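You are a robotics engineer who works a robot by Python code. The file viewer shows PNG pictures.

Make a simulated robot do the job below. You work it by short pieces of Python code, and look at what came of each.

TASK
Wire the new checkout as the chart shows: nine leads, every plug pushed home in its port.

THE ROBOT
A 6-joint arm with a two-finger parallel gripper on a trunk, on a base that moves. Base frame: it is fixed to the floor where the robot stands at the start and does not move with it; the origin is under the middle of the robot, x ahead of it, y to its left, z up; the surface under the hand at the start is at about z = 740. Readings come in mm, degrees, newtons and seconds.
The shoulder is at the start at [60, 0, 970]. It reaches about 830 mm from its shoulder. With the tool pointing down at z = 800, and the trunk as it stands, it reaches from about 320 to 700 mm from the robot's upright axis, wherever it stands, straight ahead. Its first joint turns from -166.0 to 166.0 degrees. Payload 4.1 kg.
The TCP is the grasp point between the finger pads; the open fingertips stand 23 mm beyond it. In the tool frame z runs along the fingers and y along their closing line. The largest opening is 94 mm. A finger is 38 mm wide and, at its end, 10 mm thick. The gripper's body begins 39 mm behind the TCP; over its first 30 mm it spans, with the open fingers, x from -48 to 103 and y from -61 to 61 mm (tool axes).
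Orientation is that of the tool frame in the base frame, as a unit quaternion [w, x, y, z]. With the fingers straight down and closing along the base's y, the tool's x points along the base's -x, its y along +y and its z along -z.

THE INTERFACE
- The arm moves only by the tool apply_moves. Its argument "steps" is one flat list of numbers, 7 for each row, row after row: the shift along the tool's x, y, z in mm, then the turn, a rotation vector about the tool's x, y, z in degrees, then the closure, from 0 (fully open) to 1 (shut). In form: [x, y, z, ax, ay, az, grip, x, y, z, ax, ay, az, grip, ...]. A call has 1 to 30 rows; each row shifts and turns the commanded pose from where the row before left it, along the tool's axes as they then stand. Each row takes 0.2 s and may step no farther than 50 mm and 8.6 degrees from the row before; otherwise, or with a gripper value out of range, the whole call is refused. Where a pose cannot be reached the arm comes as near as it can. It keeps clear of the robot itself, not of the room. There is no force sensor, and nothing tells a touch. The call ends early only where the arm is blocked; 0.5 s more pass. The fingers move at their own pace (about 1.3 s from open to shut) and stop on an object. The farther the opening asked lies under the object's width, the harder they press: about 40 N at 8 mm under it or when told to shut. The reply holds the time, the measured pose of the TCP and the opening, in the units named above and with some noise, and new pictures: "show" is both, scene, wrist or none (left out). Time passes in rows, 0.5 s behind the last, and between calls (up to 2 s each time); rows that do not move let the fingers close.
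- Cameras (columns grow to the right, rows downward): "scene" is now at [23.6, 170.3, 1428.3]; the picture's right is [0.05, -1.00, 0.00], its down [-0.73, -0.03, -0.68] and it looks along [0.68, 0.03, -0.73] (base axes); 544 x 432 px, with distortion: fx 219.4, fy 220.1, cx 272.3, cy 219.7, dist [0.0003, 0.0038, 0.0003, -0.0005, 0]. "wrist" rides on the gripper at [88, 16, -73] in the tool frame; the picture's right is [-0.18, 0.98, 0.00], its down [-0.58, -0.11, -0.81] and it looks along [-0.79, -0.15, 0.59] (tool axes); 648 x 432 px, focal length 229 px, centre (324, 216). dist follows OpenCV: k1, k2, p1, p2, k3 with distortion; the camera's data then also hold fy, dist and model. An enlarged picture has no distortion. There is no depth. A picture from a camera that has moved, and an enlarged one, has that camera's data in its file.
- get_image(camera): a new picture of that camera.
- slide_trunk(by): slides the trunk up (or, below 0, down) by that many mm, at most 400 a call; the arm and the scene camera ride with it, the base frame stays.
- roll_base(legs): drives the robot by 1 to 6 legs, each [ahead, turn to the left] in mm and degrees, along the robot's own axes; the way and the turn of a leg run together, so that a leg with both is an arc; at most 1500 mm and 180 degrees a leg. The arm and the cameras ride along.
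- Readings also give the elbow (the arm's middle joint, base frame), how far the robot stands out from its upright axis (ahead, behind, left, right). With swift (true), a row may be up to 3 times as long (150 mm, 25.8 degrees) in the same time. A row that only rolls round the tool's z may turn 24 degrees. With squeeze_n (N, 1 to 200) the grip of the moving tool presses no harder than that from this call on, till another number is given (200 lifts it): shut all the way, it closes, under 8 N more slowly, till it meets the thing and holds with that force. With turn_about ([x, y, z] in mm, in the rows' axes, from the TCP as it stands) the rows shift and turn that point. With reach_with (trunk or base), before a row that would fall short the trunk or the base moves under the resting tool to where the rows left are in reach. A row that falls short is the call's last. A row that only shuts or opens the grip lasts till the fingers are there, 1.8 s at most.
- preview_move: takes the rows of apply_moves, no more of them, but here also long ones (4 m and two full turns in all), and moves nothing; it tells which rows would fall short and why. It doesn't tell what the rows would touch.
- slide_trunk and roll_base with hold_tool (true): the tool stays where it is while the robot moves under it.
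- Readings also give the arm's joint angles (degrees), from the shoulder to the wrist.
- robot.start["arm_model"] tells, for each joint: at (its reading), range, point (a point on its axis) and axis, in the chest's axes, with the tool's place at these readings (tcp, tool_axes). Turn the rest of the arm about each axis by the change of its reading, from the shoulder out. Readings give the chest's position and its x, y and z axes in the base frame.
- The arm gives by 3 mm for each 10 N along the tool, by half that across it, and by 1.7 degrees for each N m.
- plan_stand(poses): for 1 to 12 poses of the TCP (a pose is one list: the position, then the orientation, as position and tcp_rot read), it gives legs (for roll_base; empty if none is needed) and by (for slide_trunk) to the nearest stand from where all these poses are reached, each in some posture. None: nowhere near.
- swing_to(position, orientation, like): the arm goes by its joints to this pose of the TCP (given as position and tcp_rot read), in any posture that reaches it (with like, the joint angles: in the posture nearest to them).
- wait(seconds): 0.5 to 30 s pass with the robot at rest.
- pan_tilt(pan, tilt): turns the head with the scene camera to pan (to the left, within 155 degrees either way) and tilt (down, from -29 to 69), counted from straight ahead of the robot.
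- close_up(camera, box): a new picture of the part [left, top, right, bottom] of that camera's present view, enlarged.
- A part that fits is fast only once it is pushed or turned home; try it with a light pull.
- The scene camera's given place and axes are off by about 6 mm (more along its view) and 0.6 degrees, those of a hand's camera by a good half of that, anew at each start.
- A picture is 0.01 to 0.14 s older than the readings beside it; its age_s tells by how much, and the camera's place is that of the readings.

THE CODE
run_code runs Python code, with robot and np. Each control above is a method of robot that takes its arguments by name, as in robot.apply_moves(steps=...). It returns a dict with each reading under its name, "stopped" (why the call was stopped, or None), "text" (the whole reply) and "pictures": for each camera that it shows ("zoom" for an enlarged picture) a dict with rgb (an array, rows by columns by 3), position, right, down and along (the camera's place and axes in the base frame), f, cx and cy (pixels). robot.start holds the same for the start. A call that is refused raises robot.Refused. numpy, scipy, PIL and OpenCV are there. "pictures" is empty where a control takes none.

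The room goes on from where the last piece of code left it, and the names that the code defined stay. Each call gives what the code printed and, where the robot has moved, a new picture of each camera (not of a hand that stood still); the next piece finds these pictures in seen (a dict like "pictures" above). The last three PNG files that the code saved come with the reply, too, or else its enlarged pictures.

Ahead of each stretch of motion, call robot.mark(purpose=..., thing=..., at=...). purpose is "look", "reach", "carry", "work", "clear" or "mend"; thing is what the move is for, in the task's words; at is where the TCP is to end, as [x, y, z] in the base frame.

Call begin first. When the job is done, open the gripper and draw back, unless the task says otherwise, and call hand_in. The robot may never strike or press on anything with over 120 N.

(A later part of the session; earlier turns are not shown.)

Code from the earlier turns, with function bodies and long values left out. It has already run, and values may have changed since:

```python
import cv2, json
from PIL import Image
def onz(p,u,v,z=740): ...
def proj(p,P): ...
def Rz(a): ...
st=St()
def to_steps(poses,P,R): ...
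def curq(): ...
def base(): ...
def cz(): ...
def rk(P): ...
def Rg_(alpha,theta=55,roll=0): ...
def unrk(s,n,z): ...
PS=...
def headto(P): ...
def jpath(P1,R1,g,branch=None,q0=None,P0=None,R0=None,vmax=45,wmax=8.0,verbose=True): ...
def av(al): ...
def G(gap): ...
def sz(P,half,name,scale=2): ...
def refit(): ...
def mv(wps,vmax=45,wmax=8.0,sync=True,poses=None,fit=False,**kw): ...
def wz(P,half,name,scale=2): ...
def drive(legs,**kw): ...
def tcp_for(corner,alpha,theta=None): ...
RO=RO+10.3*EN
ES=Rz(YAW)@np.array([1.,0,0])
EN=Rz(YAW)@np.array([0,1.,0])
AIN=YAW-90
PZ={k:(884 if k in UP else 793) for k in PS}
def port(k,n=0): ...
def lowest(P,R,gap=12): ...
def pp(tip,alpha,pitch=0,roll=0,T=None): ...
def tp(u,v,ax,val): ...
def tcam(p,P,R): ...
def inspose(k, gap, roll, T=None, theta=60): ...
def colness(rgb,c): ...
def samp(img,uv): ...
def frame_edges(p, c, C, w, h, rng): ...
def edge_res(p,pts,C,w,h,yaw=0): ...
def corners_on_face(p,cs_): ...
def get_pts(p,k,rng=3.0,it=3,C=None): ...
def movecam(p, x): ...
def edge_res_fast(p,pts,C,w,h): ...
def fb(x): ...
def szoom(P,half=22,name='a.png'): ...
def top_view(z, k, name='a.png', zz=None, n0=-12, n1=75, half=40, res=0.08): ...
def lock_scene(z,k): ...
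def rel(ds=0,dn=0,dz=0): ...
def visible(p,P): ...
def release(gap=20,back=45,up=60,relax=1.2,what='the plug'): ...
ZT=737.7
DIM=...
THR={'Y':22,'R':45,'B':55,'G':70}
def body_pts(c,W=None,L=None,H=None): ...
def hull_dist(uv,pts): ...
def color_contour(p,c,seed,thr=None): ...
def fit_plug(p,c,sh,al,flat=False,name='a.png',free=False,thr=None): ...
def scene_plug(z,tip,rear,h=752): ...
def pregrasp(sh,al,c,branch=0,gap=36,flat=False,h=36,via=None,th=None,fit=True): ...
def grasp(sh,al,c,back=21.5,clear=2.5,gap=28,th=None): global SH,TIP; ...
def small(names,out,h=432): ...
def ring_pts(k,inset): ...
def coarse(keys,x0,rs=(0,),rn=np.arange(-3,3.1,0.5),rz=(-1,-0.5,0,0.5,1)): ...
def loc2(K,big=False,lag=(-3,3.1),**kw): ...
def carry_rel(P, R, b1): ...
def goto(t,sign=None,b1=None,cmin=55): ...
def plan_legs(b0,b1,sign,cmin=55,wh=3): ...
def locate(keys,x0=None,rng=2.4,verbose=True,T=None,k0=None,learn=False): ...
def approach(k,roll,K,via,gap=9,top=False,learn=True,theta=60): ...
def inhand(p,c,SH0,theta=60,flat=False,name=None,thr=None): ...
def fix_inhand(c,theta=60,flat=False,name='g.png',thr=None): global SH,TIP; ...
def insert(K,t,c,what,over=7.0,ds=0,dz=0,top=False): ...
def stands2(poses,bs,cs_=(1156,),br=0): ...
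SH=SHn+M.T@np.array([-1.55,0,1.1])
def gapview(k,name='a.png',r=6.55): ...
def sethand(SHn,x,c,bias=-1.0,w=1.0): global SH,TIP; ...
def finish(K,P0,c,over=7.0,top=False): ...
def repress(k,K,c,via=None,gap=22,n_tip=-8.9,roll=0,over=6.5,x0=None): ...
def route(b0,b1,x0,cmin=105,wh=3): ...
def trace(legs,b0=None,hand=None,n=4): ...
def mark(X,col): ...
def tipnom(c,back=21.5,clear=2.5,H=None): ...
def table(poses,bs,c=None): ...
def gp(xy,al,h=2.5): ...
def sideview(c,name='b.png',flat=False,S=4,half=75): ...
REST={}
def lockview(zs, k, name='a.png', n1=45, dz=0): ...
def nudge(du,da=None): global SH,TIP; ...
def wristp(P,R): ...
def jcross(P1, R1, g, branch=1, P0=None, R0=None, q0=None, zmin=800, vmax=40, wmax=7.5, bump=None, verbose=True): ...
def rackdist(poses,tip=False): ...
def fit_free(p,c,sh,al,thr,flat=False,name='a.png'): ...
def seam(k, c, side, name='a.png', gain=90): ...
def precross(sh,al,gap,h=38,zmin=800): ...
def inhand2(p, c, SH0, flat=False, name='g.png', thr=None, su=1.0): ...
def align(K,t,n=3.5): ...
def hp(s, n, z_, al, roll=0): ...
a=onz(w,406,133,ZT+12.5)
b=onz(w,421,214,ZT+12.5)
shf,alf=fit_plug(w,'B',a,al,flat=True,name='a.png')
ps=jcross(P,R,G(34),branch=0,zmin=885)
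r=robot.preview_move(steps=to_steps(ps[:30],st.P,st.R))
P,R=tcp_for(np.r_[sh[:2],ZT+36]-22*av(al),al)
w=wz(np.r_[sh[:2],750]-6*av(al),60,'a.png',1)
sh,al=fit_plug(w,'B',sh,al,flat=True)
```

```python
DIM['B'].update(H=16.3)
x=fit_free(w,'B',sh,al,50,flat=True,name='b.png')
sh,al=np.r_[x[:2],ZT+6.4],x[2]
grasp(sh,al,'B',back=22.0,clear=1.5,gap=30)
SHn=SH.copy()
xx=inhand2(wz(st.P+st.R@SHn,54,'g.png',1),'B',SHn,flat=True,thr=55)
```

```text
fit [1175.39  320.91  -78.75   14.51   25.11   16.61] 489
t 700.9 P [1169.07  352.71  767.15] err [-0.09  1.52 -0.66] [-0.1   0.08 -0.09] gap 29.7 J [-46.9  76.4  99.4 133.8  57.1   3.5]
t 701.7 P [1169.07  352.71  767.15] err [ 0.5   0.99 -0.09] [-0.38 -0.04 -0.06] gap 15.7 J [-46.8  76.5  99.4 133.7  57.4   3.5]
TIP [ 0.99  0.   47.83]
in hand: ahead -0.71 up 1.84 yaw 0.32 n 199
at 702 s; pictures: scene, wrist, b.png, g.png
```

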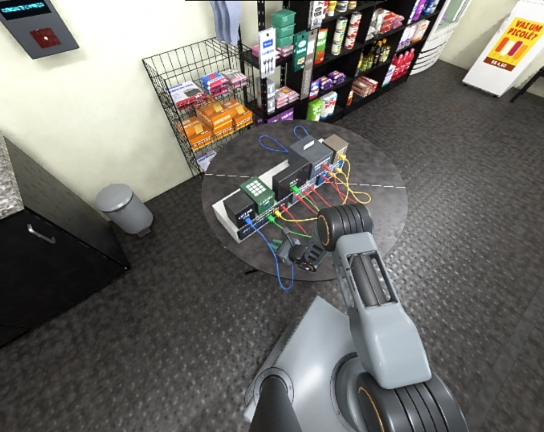

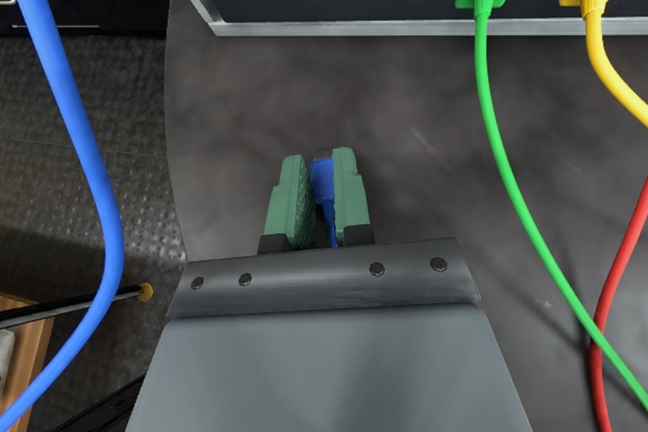

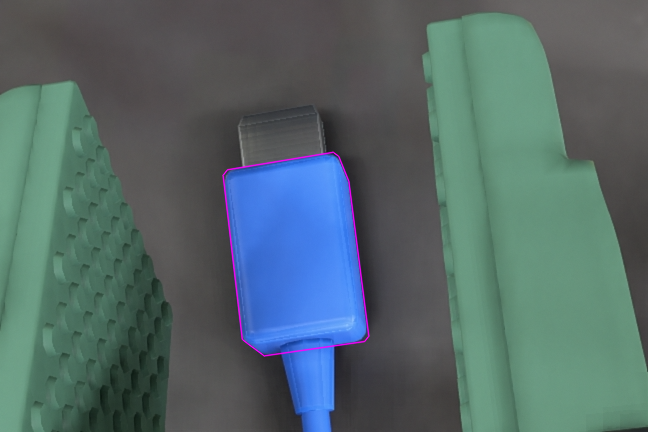

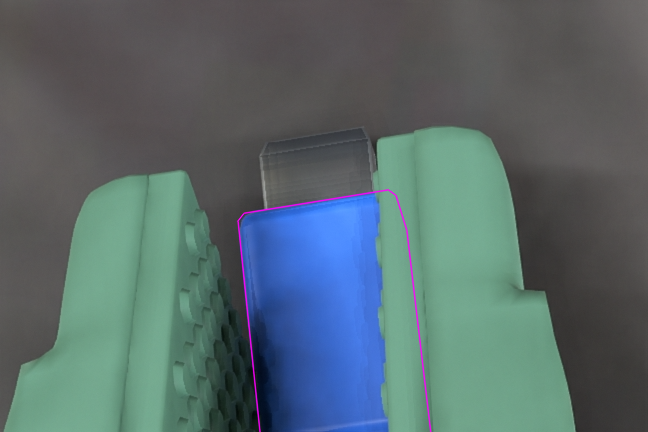

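```python
DIM['B'].update(H=16.55)
xx=inhand2(wz(st.P+st.R@SHn,54,'g.png',1),'B',SHn,flat=True,thr=55)
sethand(SHn,xx,'B',bias=0.2,w=1.0)
robot.mark(purpose='carry', thing='blue plug to COMPUTADOR USB3', at=list(inspose('C_USB3',9,0)[0]))
st.x=np.array([-2,3.0,1.5,-0.5,-0.2,0.1])
via=[(st.P+[0,0,25],None,1.0,25)]
K=['C_USB3','C_USB2','C_USB1','C_DC','C_LAN']
t=approach('C_USB3',0,K,via)
K=['C_USB3','C_USB2','C_USB1','C_DC']
t=align(K,t); wz(port('C_USB3',3),54,'b.png',1);
```

```text
in hand: ahead -0.49 up 1.22 yaw 0.39 n 202
TIP [ 1.94 -0.   46.64]
margin 12 err 0.0 maxjump 10 minJ5 48 [-52.93  70.86  95.29 151.92  47.5    7.47]
t 703.4 P [1144.41  284.93  812.45] err [-2.18  0.43 -2.38] [-0.2  -0.15  0.01] gap 15.6 J [-53.2  71.3  94.8 152.   47.6   7.7]
frames [('C_USB3', 84, [-0.1, -0.1]), ('C_USB2', 84, [0.1, -0.0]), ('C_USB1', 84, [0.2, 0.1]), ('C_DC', 73, [0.1, 0.1]), ('C_LAN', 67, [-0.1, 0.0])] rms 0.14 x [-3.79  4.32 -0.46 -0.66 -0.39 -0.05] TIP [-2.76 11.71  0.45]
t 704.3 P [1146.67  276.57  811.99] err [-1.53  0.03 -1.29] [-0.23 -0.13  0.02] gap 15.6 J [-54.   71.4  93.6 152.5  46.6   8.1]
frames [('C_USB3', 74), ('C_USB2', 84), ('C_USB1', 84), ('C_DC', 72)] rms 0.15 x [-4.11  4.5   0.53 -0.61 -0.36 -0.01] TIP [-0.36  3.81  0.92]
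at 704 s; pictures: scene, wrist, a.png, b.png
```

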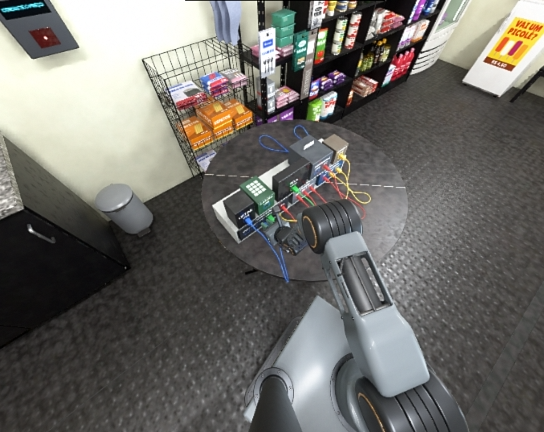

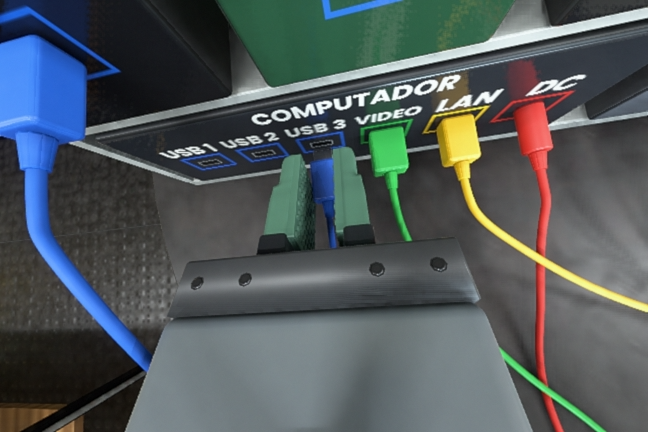

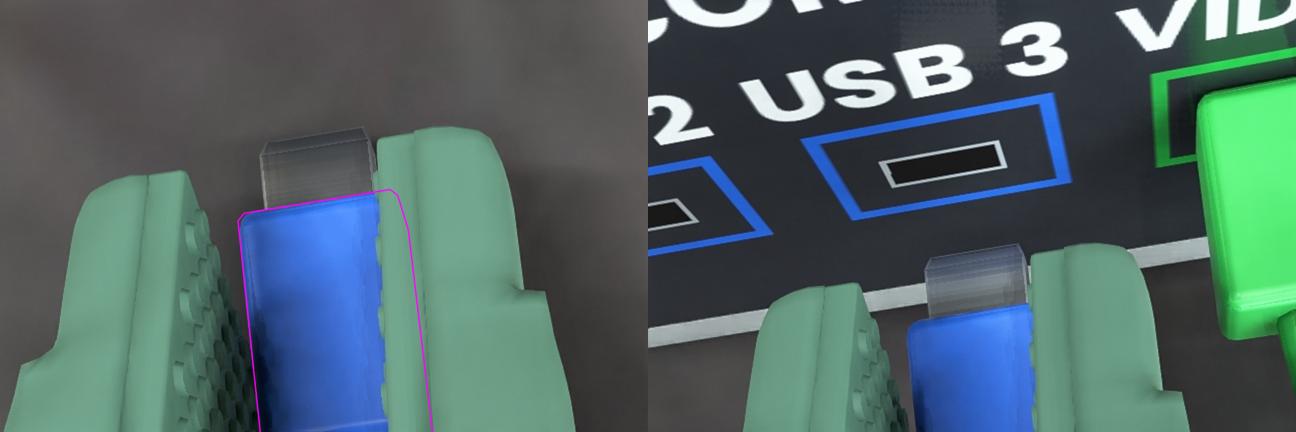

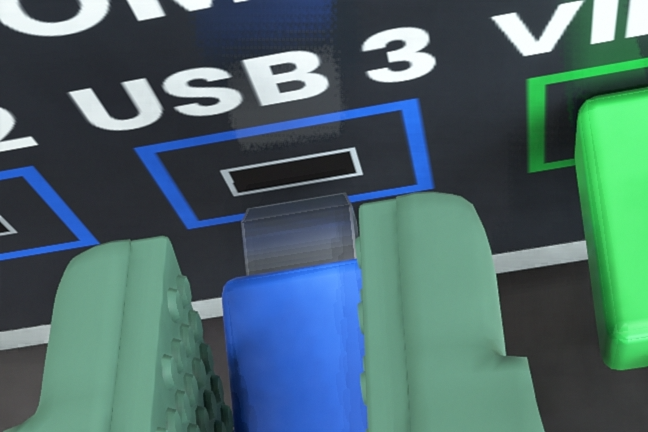

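```python
ok=insert(K,t,'B','blue plug in COMPUTADOR USB3',dz=-0.5); print(ok)
if ok: seam('C_USB3','B',0,'b.png',gain=200)
```

```text
t 705.4 P [1146.46  267.25  811.57] err [-0.78  3.23 -0.27] [ 0.12 -0.05 -0.25] gap 15.6 J [-54.6  71.7  92.4 153.2  45.2   8.3]
frames [('C_USB2', 68), ('C_USB1', 84), ('C_DC', 71)] rms 0.06 x [-3.39  7.75  1.5  -0.47 -0.3  -0.21] TIP [ 0.39 -1.98  1.32]
t 706.5 P [1145.83  256.77  811.57] err [-1.11  7.72 -0.42] [ 0.32 -0.24 -0.09] gap 15.6 J [-54.8  72.3  90.4 152.3  43.7   9.5]
frames [('C_USB2', 59), ('C_USB1', 84), ('C_DC', 72)] rms 0.30 x [-4.31 10.57  1.7  -0.16 -0.45 -0.09] TIP [-0.06 -8.86  1.24]
t 707.3 P [1146.34  265.2   811.57] err [-1.85 -0.66 -0.43] [-0.17  0.   -0.12] gap 15.6 J [-54.7  72.2  91.  152.8  44.8   8.8]
frames [('C_USB2', 59), ('C_USB1', 84), ('C_DC', 72)] rms 0.30 x [-3.97  3.24  1.35 -0.6  -0.32 -0.11] TIP [-0.05 -8.84  1.32]
depth pressed -8.86, pulled -8.84
True
at 707 s; pictures: scene, wrist, a.png, b.png
```

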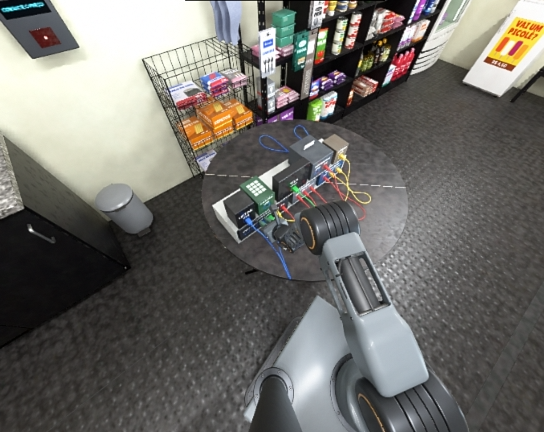

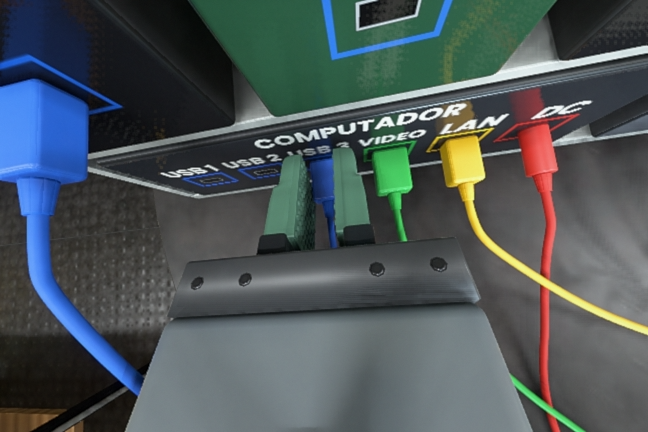

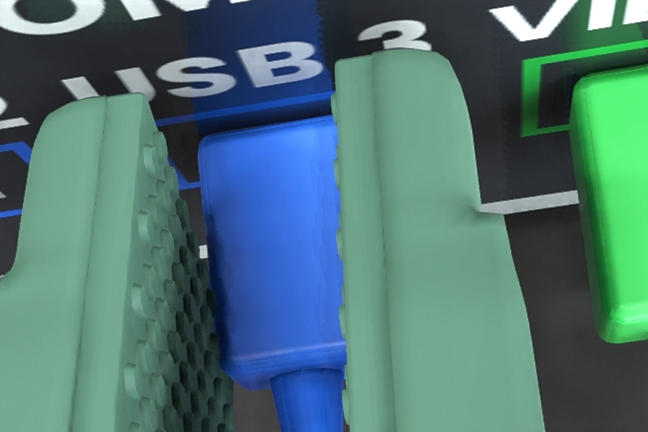

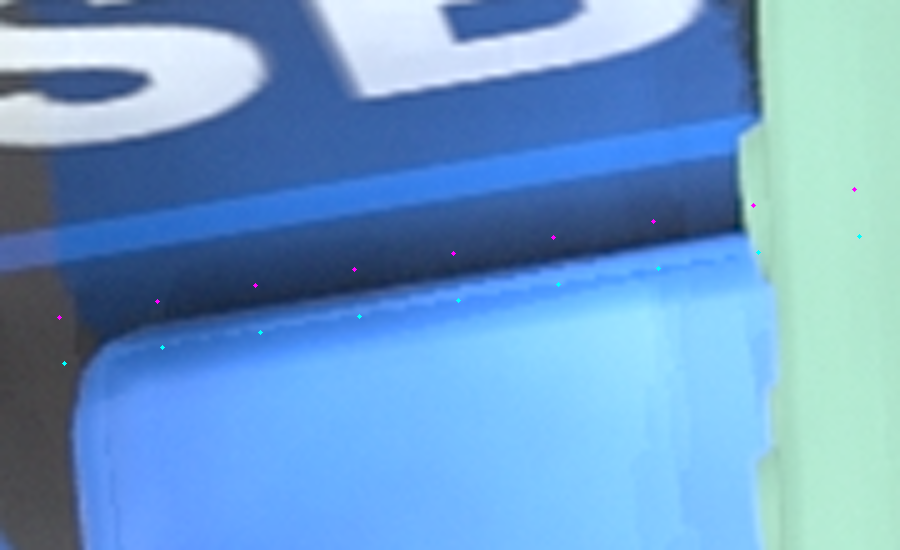

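```python
release(gap=22,back=45,up=90,relax=1.5,what='blue plug in COMPUTADOR USB3')
z=sz(unrk(400,170,780),90,'a.png')
zb=sz([560,20,745],45,'b.png')
```

```text
t 710.3 P [1149.64  319.89  934.07] err [-0.87  1.07  0.25] [-0.16  0.04 -0.14] gap 21.7 J [-51.5  47.6 115.3 148.9  45.   10.1]
at 710 s; pictures: scene, wrist, a.png, b.png
```

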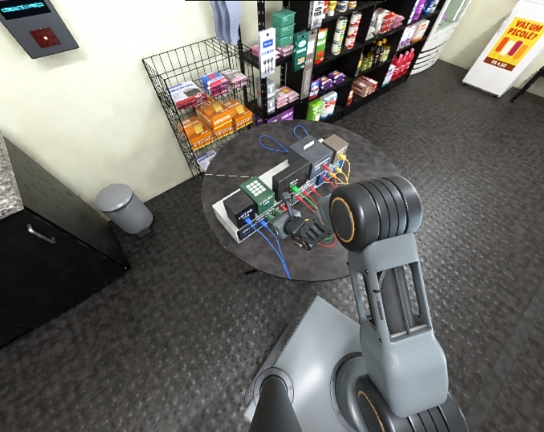

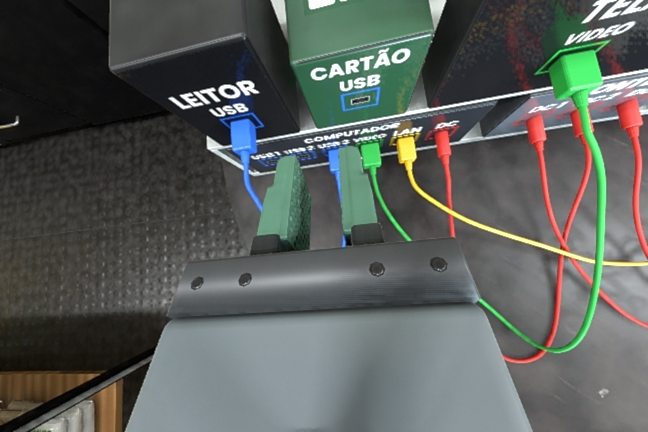

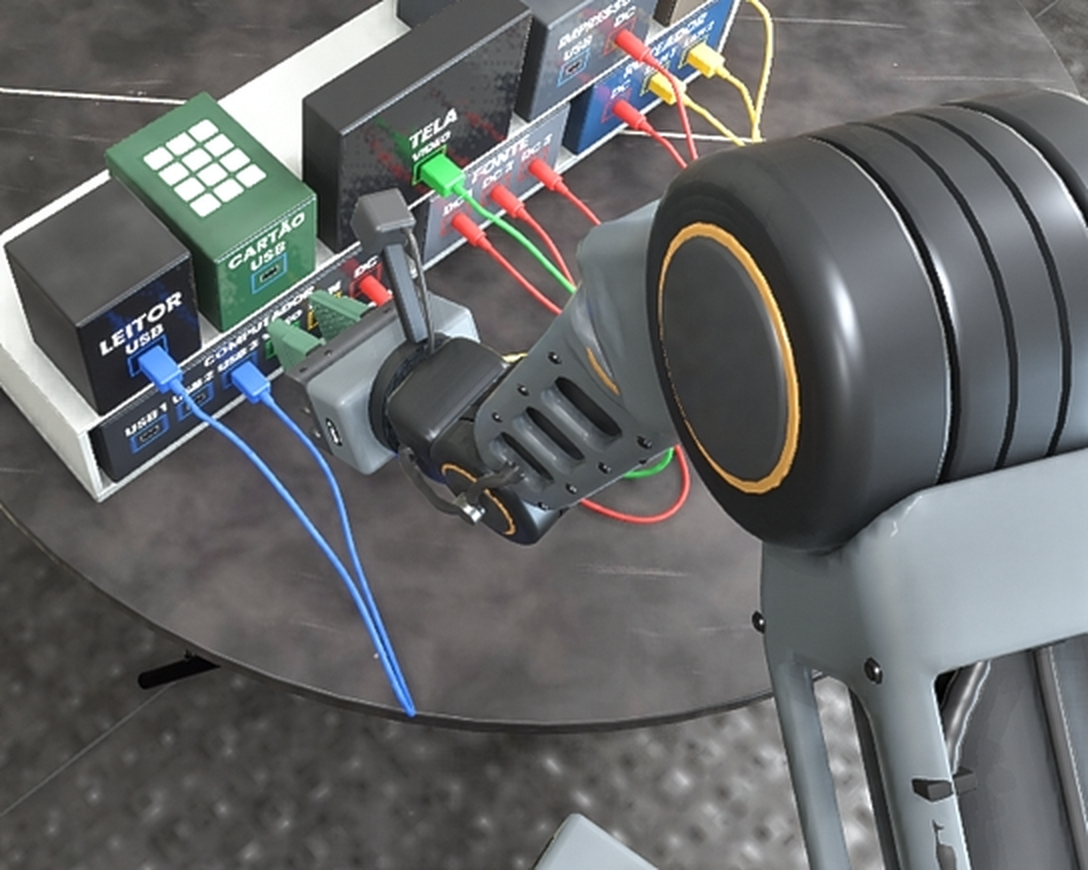

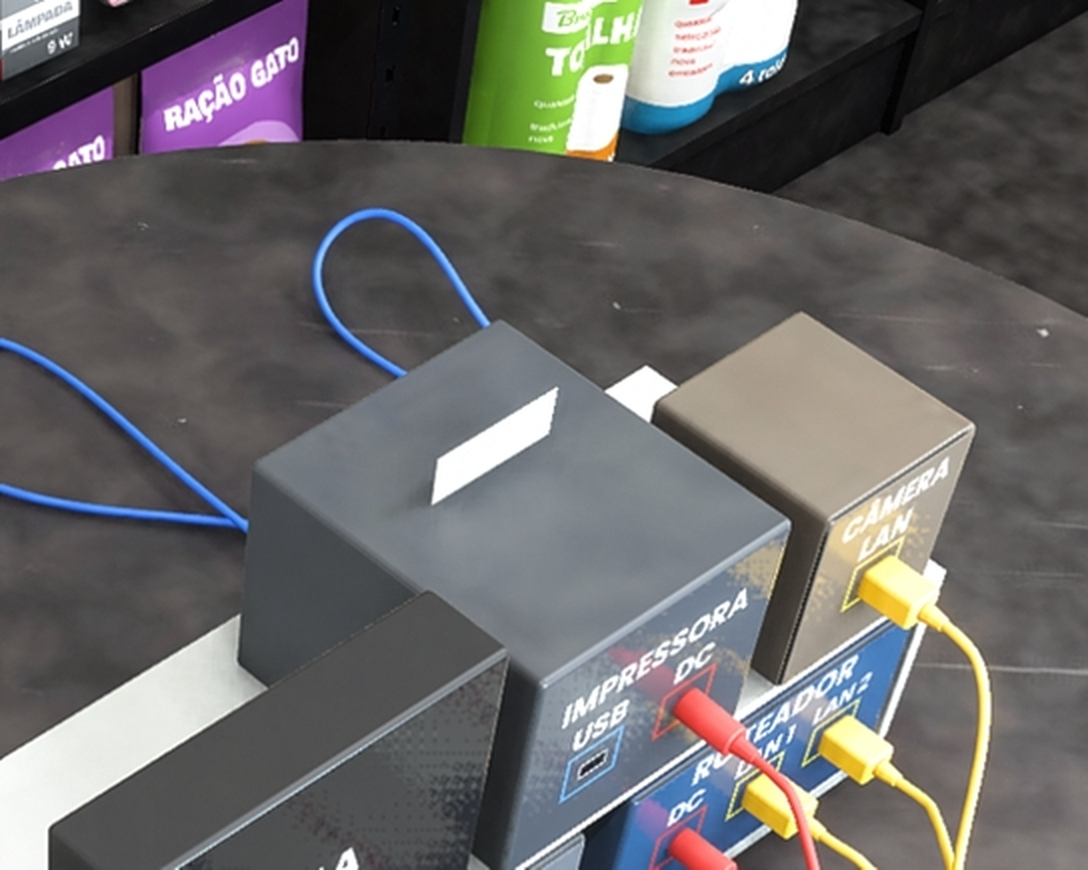

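```python
bM=np.array([-5,630,240.]); bA=np.array([10,100,-55.])
legs=route(base(),bM,[[200,-30],[480,12],[880,70]],cmin=80)
Ph,Rh=np.array([490,30,1040.]),Rg_(105,60)
hand=Rz(bA[2])[:2,:2].T@(Ph[:2]-bA[:2]); print(hand); trace(legs,hand=hand,n=2)
Pc,Rc=carry_rel(Ph,Rh,bA); print(rk(Pc))
ps=jpath(Pc,Rc,G(34),branch=0); print(rackdist(ps),[rk(p_).round() for p_,R_,g in ps[::3]])
table([gp((455,85),135),gp((548,82),95)],[bA])
```

```text
legs [[202, -31.4], [483, 11.1], [878, 70.3]] end [  -5.07  629.86 -120.  ] clear (86, 119)
[332.66 353.04]
[1304.  821. -186.] corners x 1023.0 1586.0 y 529.0 1113.0 hand (array([938., 503.]), array([315., 255.]))
[1207.  844. -201.] corners x 870.0 1543.0 y 501.0 1187.0 hand (array([768., 637.]), array([137., 379.]))
[ 978.  922. -196.] corners x 658.0 1297.0 y 594.0 1249.0 hand (array([561., 673.]), array([-72., 402.]))
[ 743.  976. -190.] corners x 443.0 1042.0 y 667.0 1286.0 hand (array([352., 688.]), array([-281.,  405.]))
[ 314.  921. -155.] corners x -31.0 659.0 y 571.0 1272.0 hand (array([160., 461.]), array([-459.,  167.]))
[  -5.  630. -120.] corners x -365.0 355.0 y 274.0 986.0 hand (array([134., 165.]), array([-467., -130.]))
[ 519.91  184.   1040.  ]
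q [-51.5  47.6 115.3 148.9  45.   10.1] -> [-35.81  46.21  88.89  45.76  89.4   35.73] rows 14 marg 26 minz 949
42 [array([539.,  75., 949.]), array([551.,  61., 990.]), array([ 561.,   74., 1019.]), array([ 557.,  112., 1033.]), array([ 533.,  165., 1038.])]
[ 10. 100. -55.]   21/13     25/25   [-45.  94.  47.  30.  94.  21.]
at 710 s; pictures: none, as the robot has not moved
```

```python
robot.mark(purpose='reach', thing='blue lead for COMPUTADOR USB2 to IMPRESSORA USB', at=list(gp((455,85),135)[0]))
mv([],poses=ps)
r=drive(legs)
p=headto([520,20,745])
z=sz([520,30,745],40,'a.png')
```

```text
t 714.0 P [1138.7   419.16 1040.  ] err [-0.62  3.06 -0.31] [-0.14 -0.03  0.02] gap 33.7 J [-35.9  45.9  89.6  45.8  89.1  35.4]
t 722.8 base [-25.3, 601.2, -118.4] pos [129.0, 143.6, 1038.7] None ['cut short: leg 3']
refit n=1 [-0.33  0.2  -0.13  0.05 -0.1  -0.06]
at 724 s; pictures: scene, wrist, a.png
```

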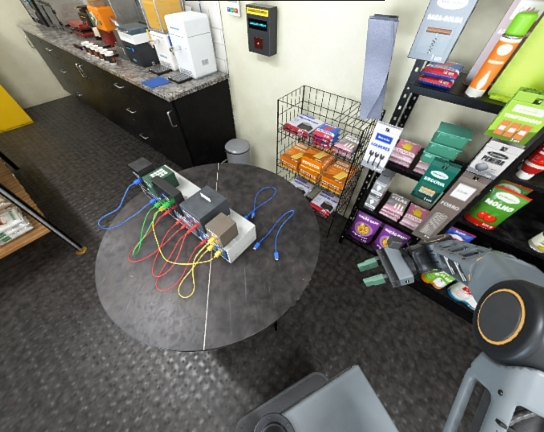

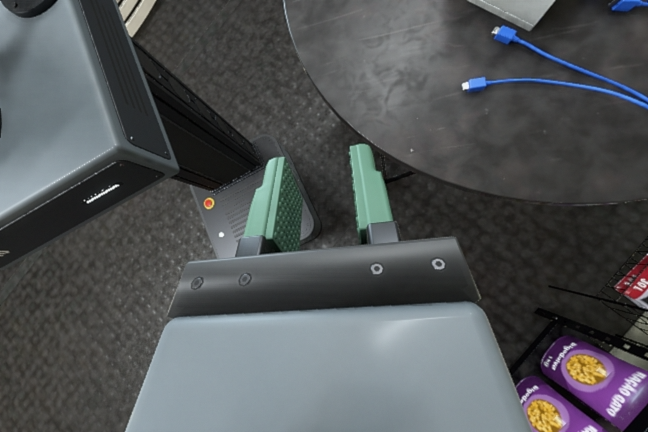

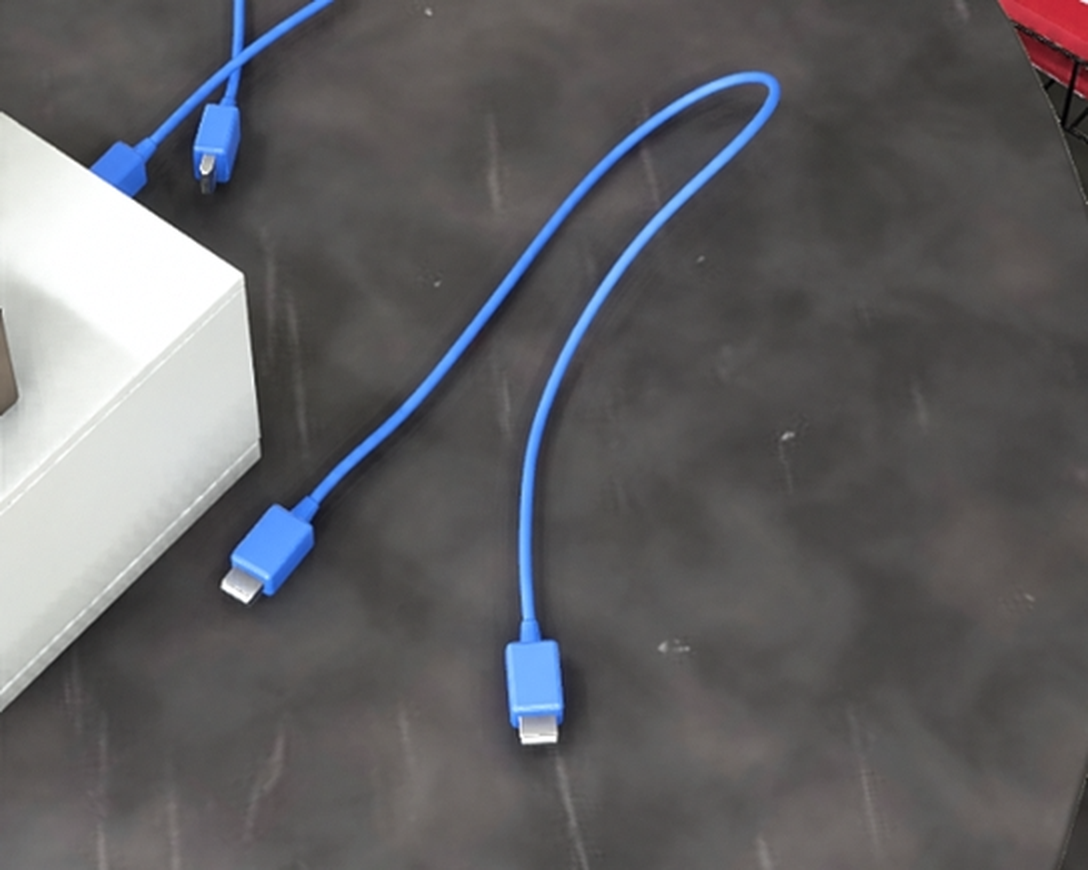

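```python
print(base(),cz(),st.P)
print(REST)
print(PS,PZ)
```

```text
[ -25.3  601.3 -118.4] 1150.2 [ 128.67  143.8  1038.57]
{'gS': (array([1117.22, -106.46,  750.  ]), np.float64(-16.70324192709351)), 'gN': (array([1121.97,   13.31,  750.  ]), np.float64(6.067281233476049)), 'bS': (array([ 827.47, -207.98,  752.  ]), np.float64(178.21436302109927)), 'bN': (array([891.15, -46.62, 752.  ]), np.float64(138.6703837196372)), 'c1': (array([685.18,   5.28, 752.  ]), np.float64(124.76156633740216)), 'c2': (array([712.8,  43.6, 752. ]), np.float64(90.72699856065384))}
{'R_LAN2': np.float64(51.34608683725517), 'R_LAN1': np.float64(97.76152149327645), 'R_DC': np.float64(144.34618495241577), 'F_DC3': np.float64(239.4797407171854), 'F_DC2': np.float64(281.18640014827054), 'F_DC1': np.float64(322.84777664282035), 'C_DC': np.float64(414.6271859312202), 'C_LAN': np.float64(454.2893799407782), 'C_VID': np.float64(493.92440514696153), 'C_USB3': np.float64(533.5383077367269), 'C_USB2': np.float64(573.1743064528661), 'C_USB1': np.float64(612.8334759192577), 'CAM': np.float64(60.976167809217586), 'I_DC': np.float64(167.18684958641597), 'I_USB': np.float64(216.81172613830677), 'TELA': np.float64(360.6532687069136), 'CARTAO': np.float64(504.1503902858992), 'LEITOR': np.float64(602.3132698299876)} {'R_LAN2': np.float64(790.4959170416157), 'R_LAN1': np.float64(790.474597528694), 'R_DC': np.float64(790.4612552260537), 'F_DC3': np.float64(790.4423220921747), 'F_DC2': np.float64(790.4811728510093), 'F_DC1': np.float64(790.5203330777405), 'C_DC': np.float64(790.6997432837906), 'C_LAN': np.float64(790.6835503131847), 'C_VID': np.float64(790.69797919591), 'C_USB3': np.float64(790.6985662068483), 'C_USB2': np.float64(790.6990983235156), 'C_USB1': np.float64(790.7040461181713), 'CAM': np.float64(881.649870403989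), 'I_DC': np.float64(881.5628719207248), 'I_USB': np.float64(881.5458183325965), 'TELA': np.float64(881.1812641762538), 'CARTAO': np.float64(881.0913699884863), 'LEITOR': np.float64(881.6870559055956)}
at 724 s; pictures: none, as the robot has not moved
```

```python
p=robot.get_image(camera='scene')['pictures']['scene']
Image.fromarray(p['rgb']).resize((1088,864),Image.LANCZOS).save('s.png')
z=sz(np.array([520,20,745]),60,'a.png',2)
print(scene_plug(z,(540,742),(532,645),746))
```

```text
scene plug [435.42 149.18 746.  ] 129.2 len 51.1
(array([435.42, 149.18, 746.  ]), np.float64(129.2023929158471))
at 724 s; pictures: s.png, a.png
```

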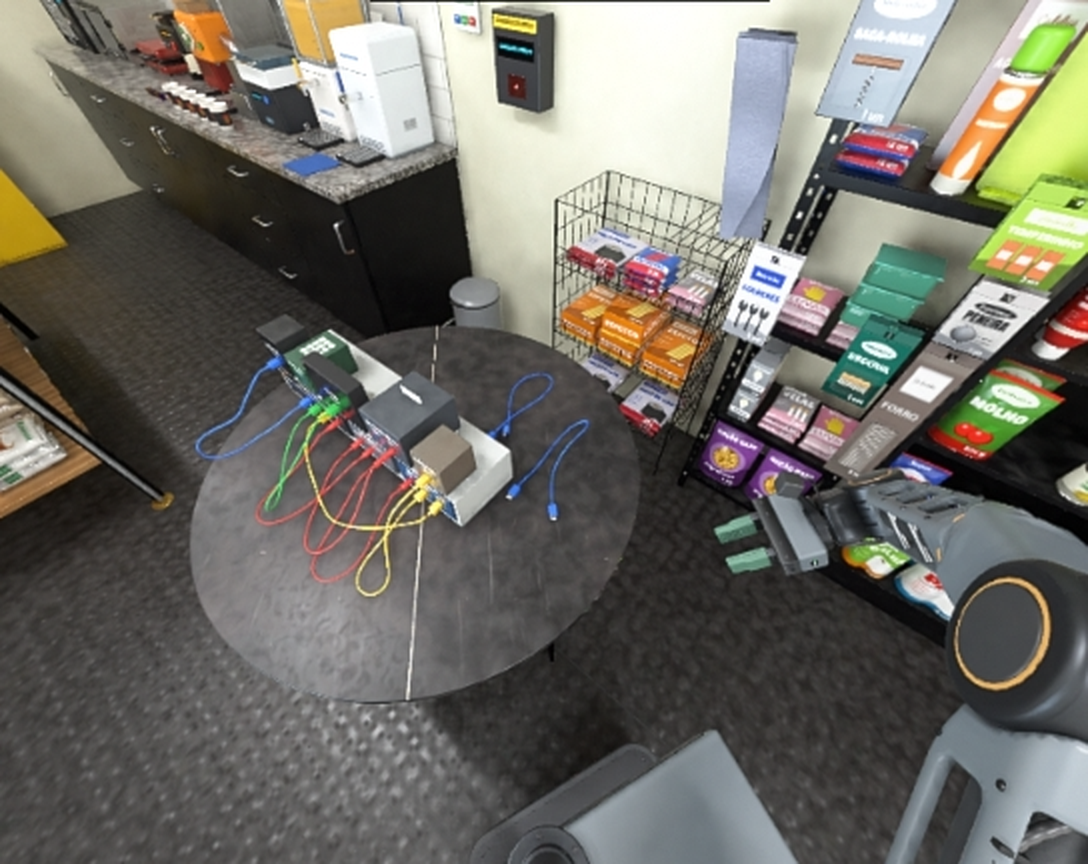

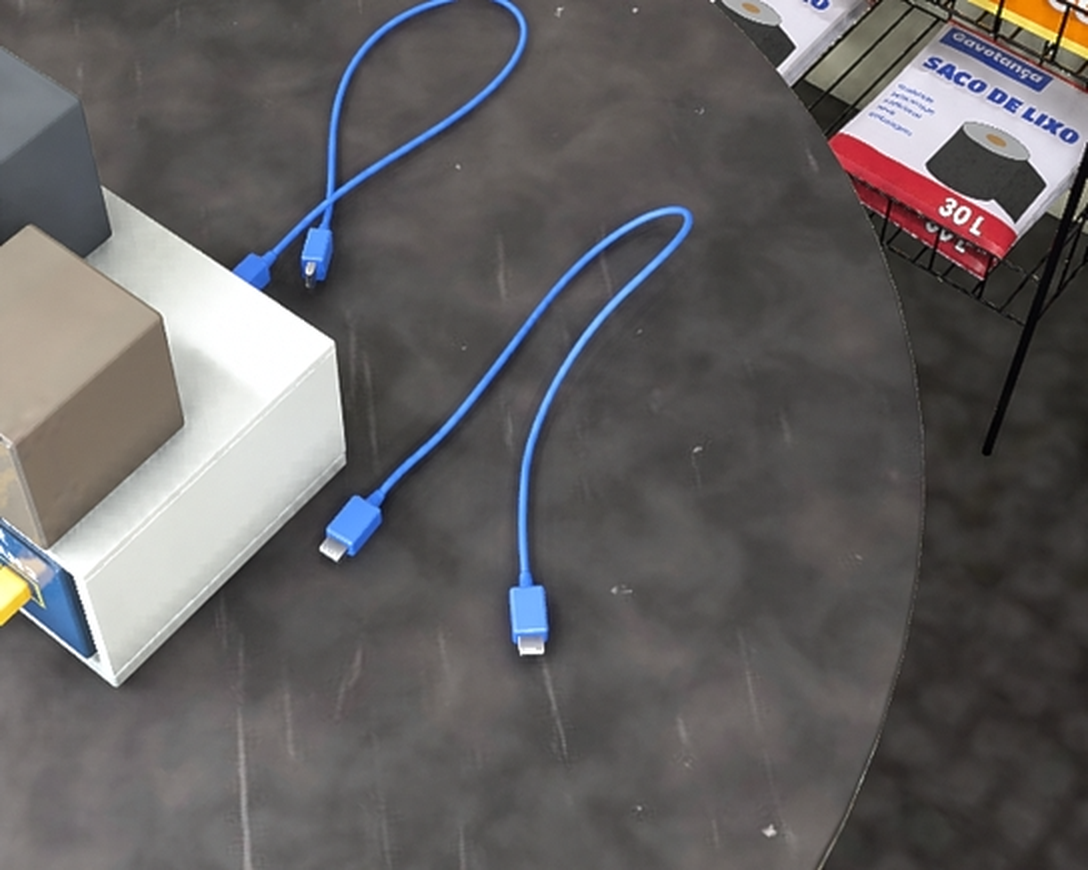

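```python
sh,al=scene_plug(z,(532,653),(527,585),746)
shE,alE=scene_plug(z,(326,554),(372,499),746)
bA=np.array([10,100,-55.])
table([gp(sh[:2],al),(gp(sh[:2],al)[0]+[0,0,80],gp(sh[:2],al)[1])],[base(),bA,(-20,300,-90),(0,200,-70),(-30,450,-100)],1156)
legs=route(base(),bA,[[560,65]],cmin=60)
hl=Rz(base()[2]).T[:2,:2]@(st.P[:2]-base()[:2]); print(hl)
trace(legs,hand=hl)
print(curq())
```

```text
scene plug [460.95 118.24 746.  ] 128.8 len 37.7
scene plug [569.43 129.64 746.  ] 91.9 len 39.2
[ -25.  601. -118.]    x         x      
[ 10. 100. -55.]   25/15     27/15   [-47.  92.  52.  36.  88.  24.]
[-20 300 -90]    x         x      
[  0 200 -70]    x        15/13   
[ -30  450 -100]    x         x      
legs [[530, 64.4]] end [  8.01  99.87 -54.  ] clear (186, 108)
[329.2  353.04]
[ -71.  477. -102.] corners x -388.0 245.0 y 170.0 785.0 hand (array([204.,  81.]), array([-393., -210.]))
[-81. 346. -86.] corners x -365.0 203.0 y 73.0 619.0 hand (array([293.,  41.]), array([-301., -245.]))
[-54. 217. -70.] corners x -393.0 285.0 y -115.0 548.0 hand (array([390.,  27.]), array([-204., -252.]))
[  8. 100. -54.] corners x -359.0 375.0 y -265.0 465.0 hand (array([487.,  41.]), array([-108., -233.]))
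[-36.   46.   89.5  45.8  89.2  35.5]
at 724 s; pictures: none, as the robot has not moved
```

```python
robot.mark(purpose='reach', thing='first plug of the blue USB lead for the printer', at=[float(v) for v in gp(sh[:2],al)[0]])
r=drive(legs)
p=headto([500,90,745])
Image.fromarray(p['rgb']).resize((1088,864),Image.LANCZOS).save('s.png')
z=sz(np.array([490,90,745]),45,'a.png',2)
print(proj(z,sh)*2)
```

```text
t 727.4 base [11.9, 81.8, -53.0] pos [495.3, 29.5, 1038.0] None ['cut short: leg 1']
refit n=1 [-0.7   0.31  0.38  0.1   0.03  0.02]
[487.37 532.58]
at 729 s; pictures: scene, wrist, s.png, a.png
```

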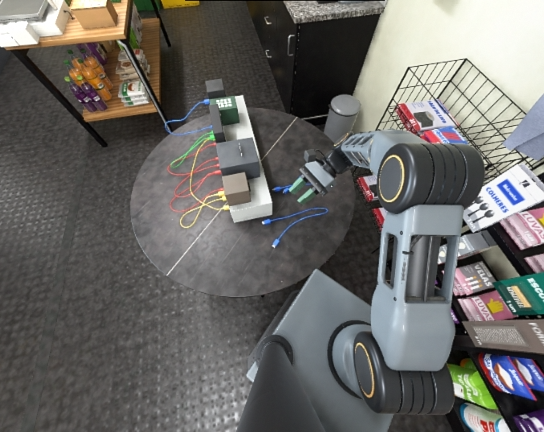

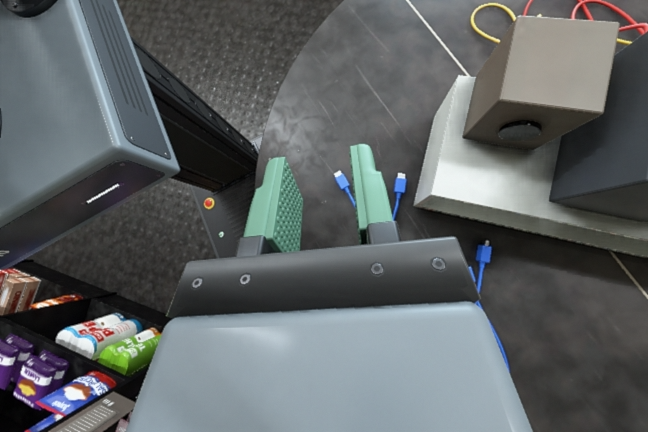

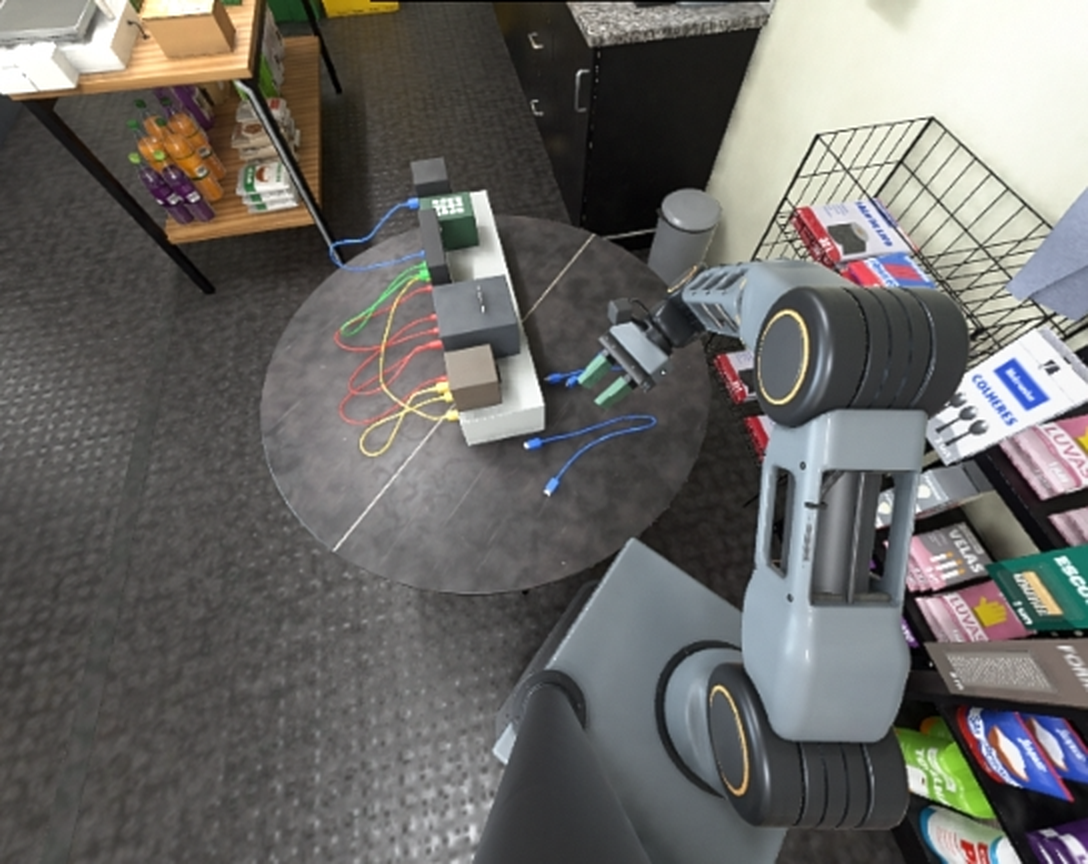

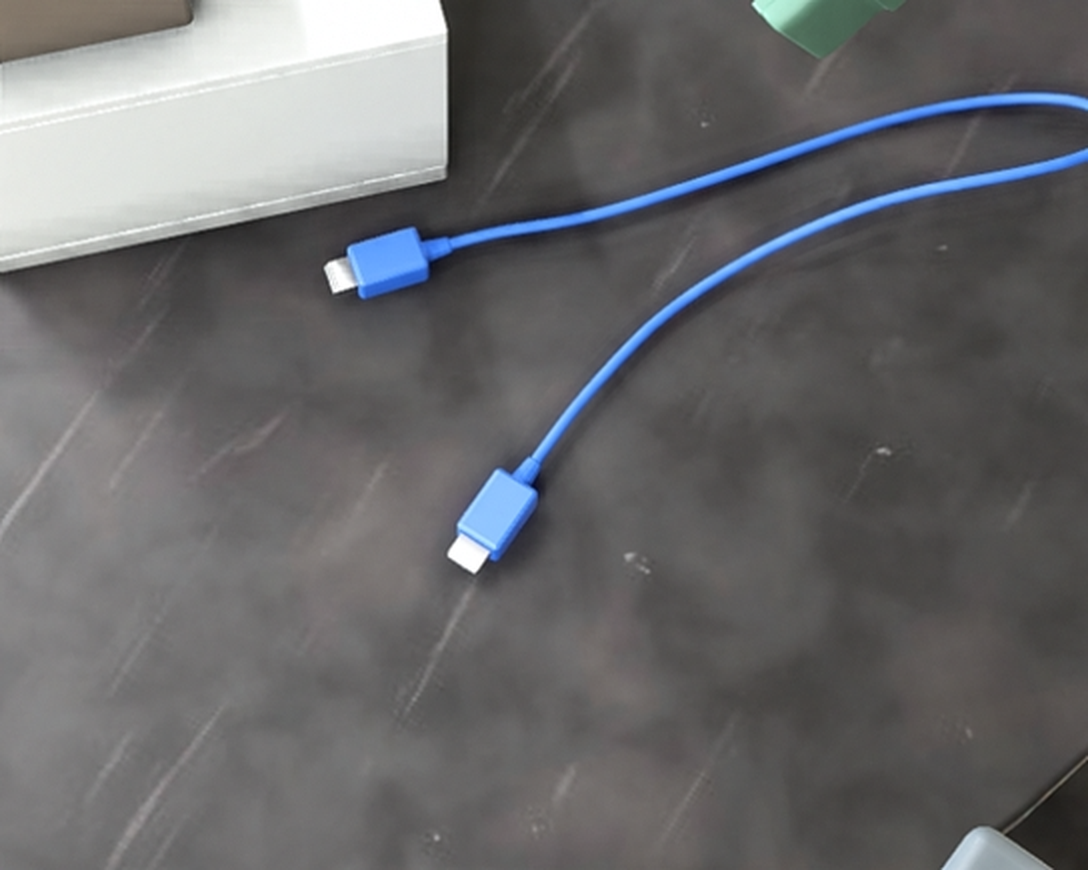

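```python
sh,al=scene_plug(z,(461,563),(520,480),746)
table([gp(sh[:2],al)],[base()])
sh,al=pregrasp(sh,al,'B',branch=0,gap=34,flat=True)
x=fit_free(st.wf,'B',sh,al,None,flat=True,name='b.png')
```

```text
scene plug [460.26 121.16 746.  ] 129.3 len 35.8
[ 12.  82. -53.]   27/15   [-47.  90.  55.  38.  86.  24.]
q [-35.9  45.9  89.6  45.8  89.2  35.4] -> [-46.92  77.6   67.95  37.54  86.36  23.45] rows 7 marg 29 minz 837
lowest on the way 810
t 731.3 P [480.81  96.08 801.65] err [ 0.67 -0.74 -0.77] [-0.12 -0.07  0.11] gap 33.7 J [-46.9  83.4  63.   37.4  85.5  22.9]
refit n=2 [ 0.42 -0.54 -0.44 -0.08 -0.05  0.05]
plug shoulder [456.04 123.17] alpha 128.8 dW 4.50 dL -1.12 inliers 511
fit [456.2  123.09 128.93  15.22  24.34  16.63] 507
at 731 s; pictures: scene, wrist, a.png, b.png
```

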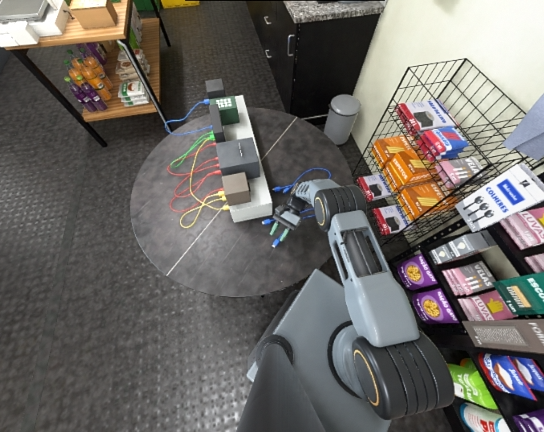

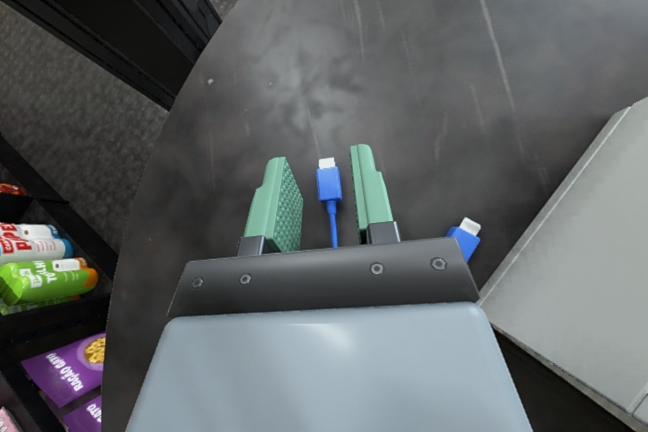

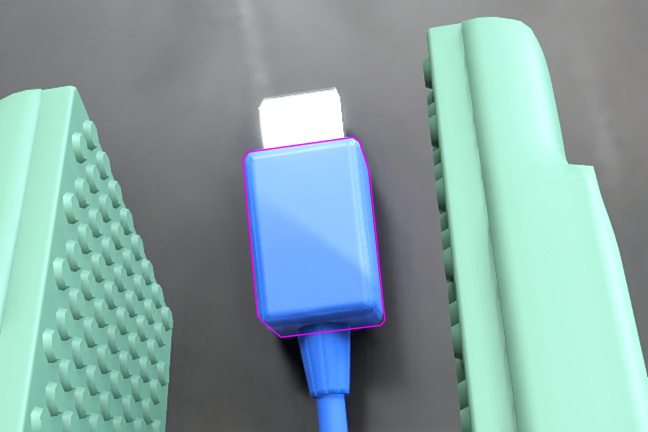

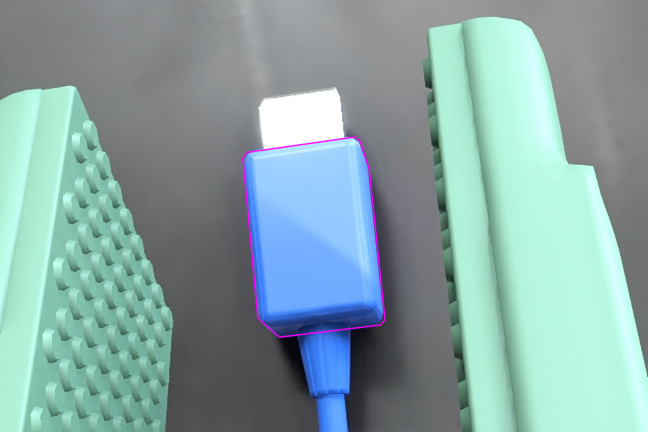

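```python
for thr in (45,55,70,85):
    x=fit_free(st.wf,'B',sh,al,thr,flat=True,name='b.png')
print(THR, DIM['B'])
```

```text
fit [456.25 123.08 128.95  15.42  24.39  16.67] 497
fit [456.23 123.07 128.94  15.24  24.26  16.6 ] 498
fit [456.21 123.01 129.02  14.73  24.02  16.59] 461
fit [455.66 123.05 129.07  10.24  23.56  17.21] 451
{'Y': 22, 'R': 45, 'B': 50, 'G': 45} {'L': 25.3, 'W': 12.5, 'H': 16.55, 'tl': 9.5, 'home': 9.0}
at 731 s; pictures: b.png
```

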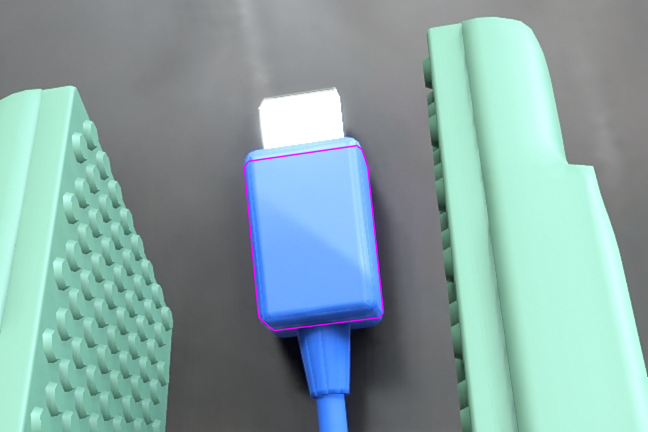

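```python
sh=np.array([455.9,123.5,ZT+6.25]); al=128.9
grasp(sh,al,'B',back=22,clear=1.5,gap=30)
SHn=SH.copy()
xx=inhand2(wz(st.P+st.R@SHn,54,'g.png',1),'B',SHn,flat=True,thr=55)
print(SHn)
```

```text
t 732.9 P [476.26  98.27 767.15] err [-1.59 -2.16  0.89] [-0.14  0.03  0.07] gap 29.9 J [-46.9  88.5  59.4  37.9  84.3  22.3]
t 733.7 P [476.26  98.27 767.15] err [-1.38 -2.14  0.89] [-0.11 -0.04  0.03] gap 15.6 J [-46.9  88.5  59.3  37.9  84.3  22.3]
TIP [ 0.86 -0.   47.9 ]
in hand: ahead 0.01 up 1.79 yaw 0.06 n 250
[-3.89 -0.   39.68]
at 734 s; pictures: scene, wrist, g.png
```

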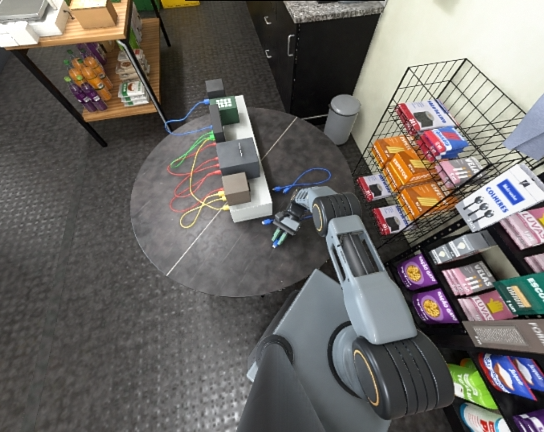

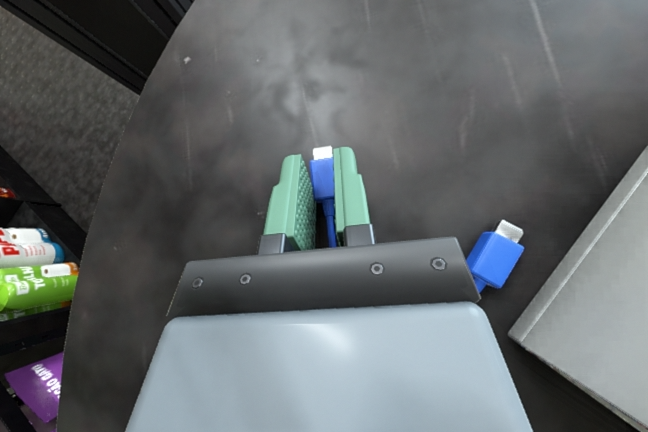

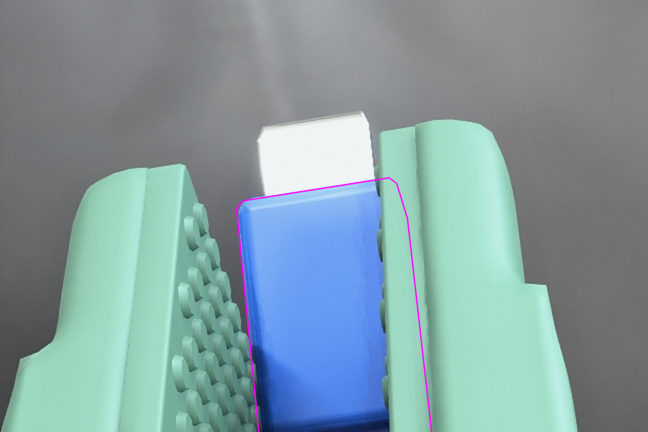

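```python
sethand(SHn,xx,'B',bias=0,w=0.3)
def topmap(p,name,s0=-100,s1=760,n0=-40,n1=460,res=0.8,zz=740):
    S,N=np.meshgrid(np.arange(s0,s1,res),np.arange(n1,n0,-res))
    P=RO+S[...,None]*ES+N[...,None]*EN; P[...,2]=zz
    uv=proj(p,P.reshape(-1,3)).reshape(S.shape+(2,)).astype(np.float32)-0.5
    im=cv2.remap(p['rgb'],uv[...,0],uv[...,1],cv2.INTER_CUBIC)
    for s in range(0,int(s1),100):
        u=int((s-s0)/res); cv2.line(im,(u,0),(u,im.shape[0]),(255,255,255),1); cv2.putText(im,str(s),(u+2,12),0,0.45,(255,255,0),1)
    for n in range(0,int(n1),100):
        v=int((n1-n)/res); cv2.line(im,(0,v),(im.shape[1],v),(255,255,255),1); cv2.putText(im,str(n),(2,v-2),0,0.45,(255,255,0),1)
    Image.fromarray(im).save(name)
zz_=sz(unrk(330,190,740),85,'a.png',1)
topmap(zz_,'b.png')
```

```text
TIP [ 1.56 -0.   48.04]
at 734 s; pictures: a.png, b.png
```

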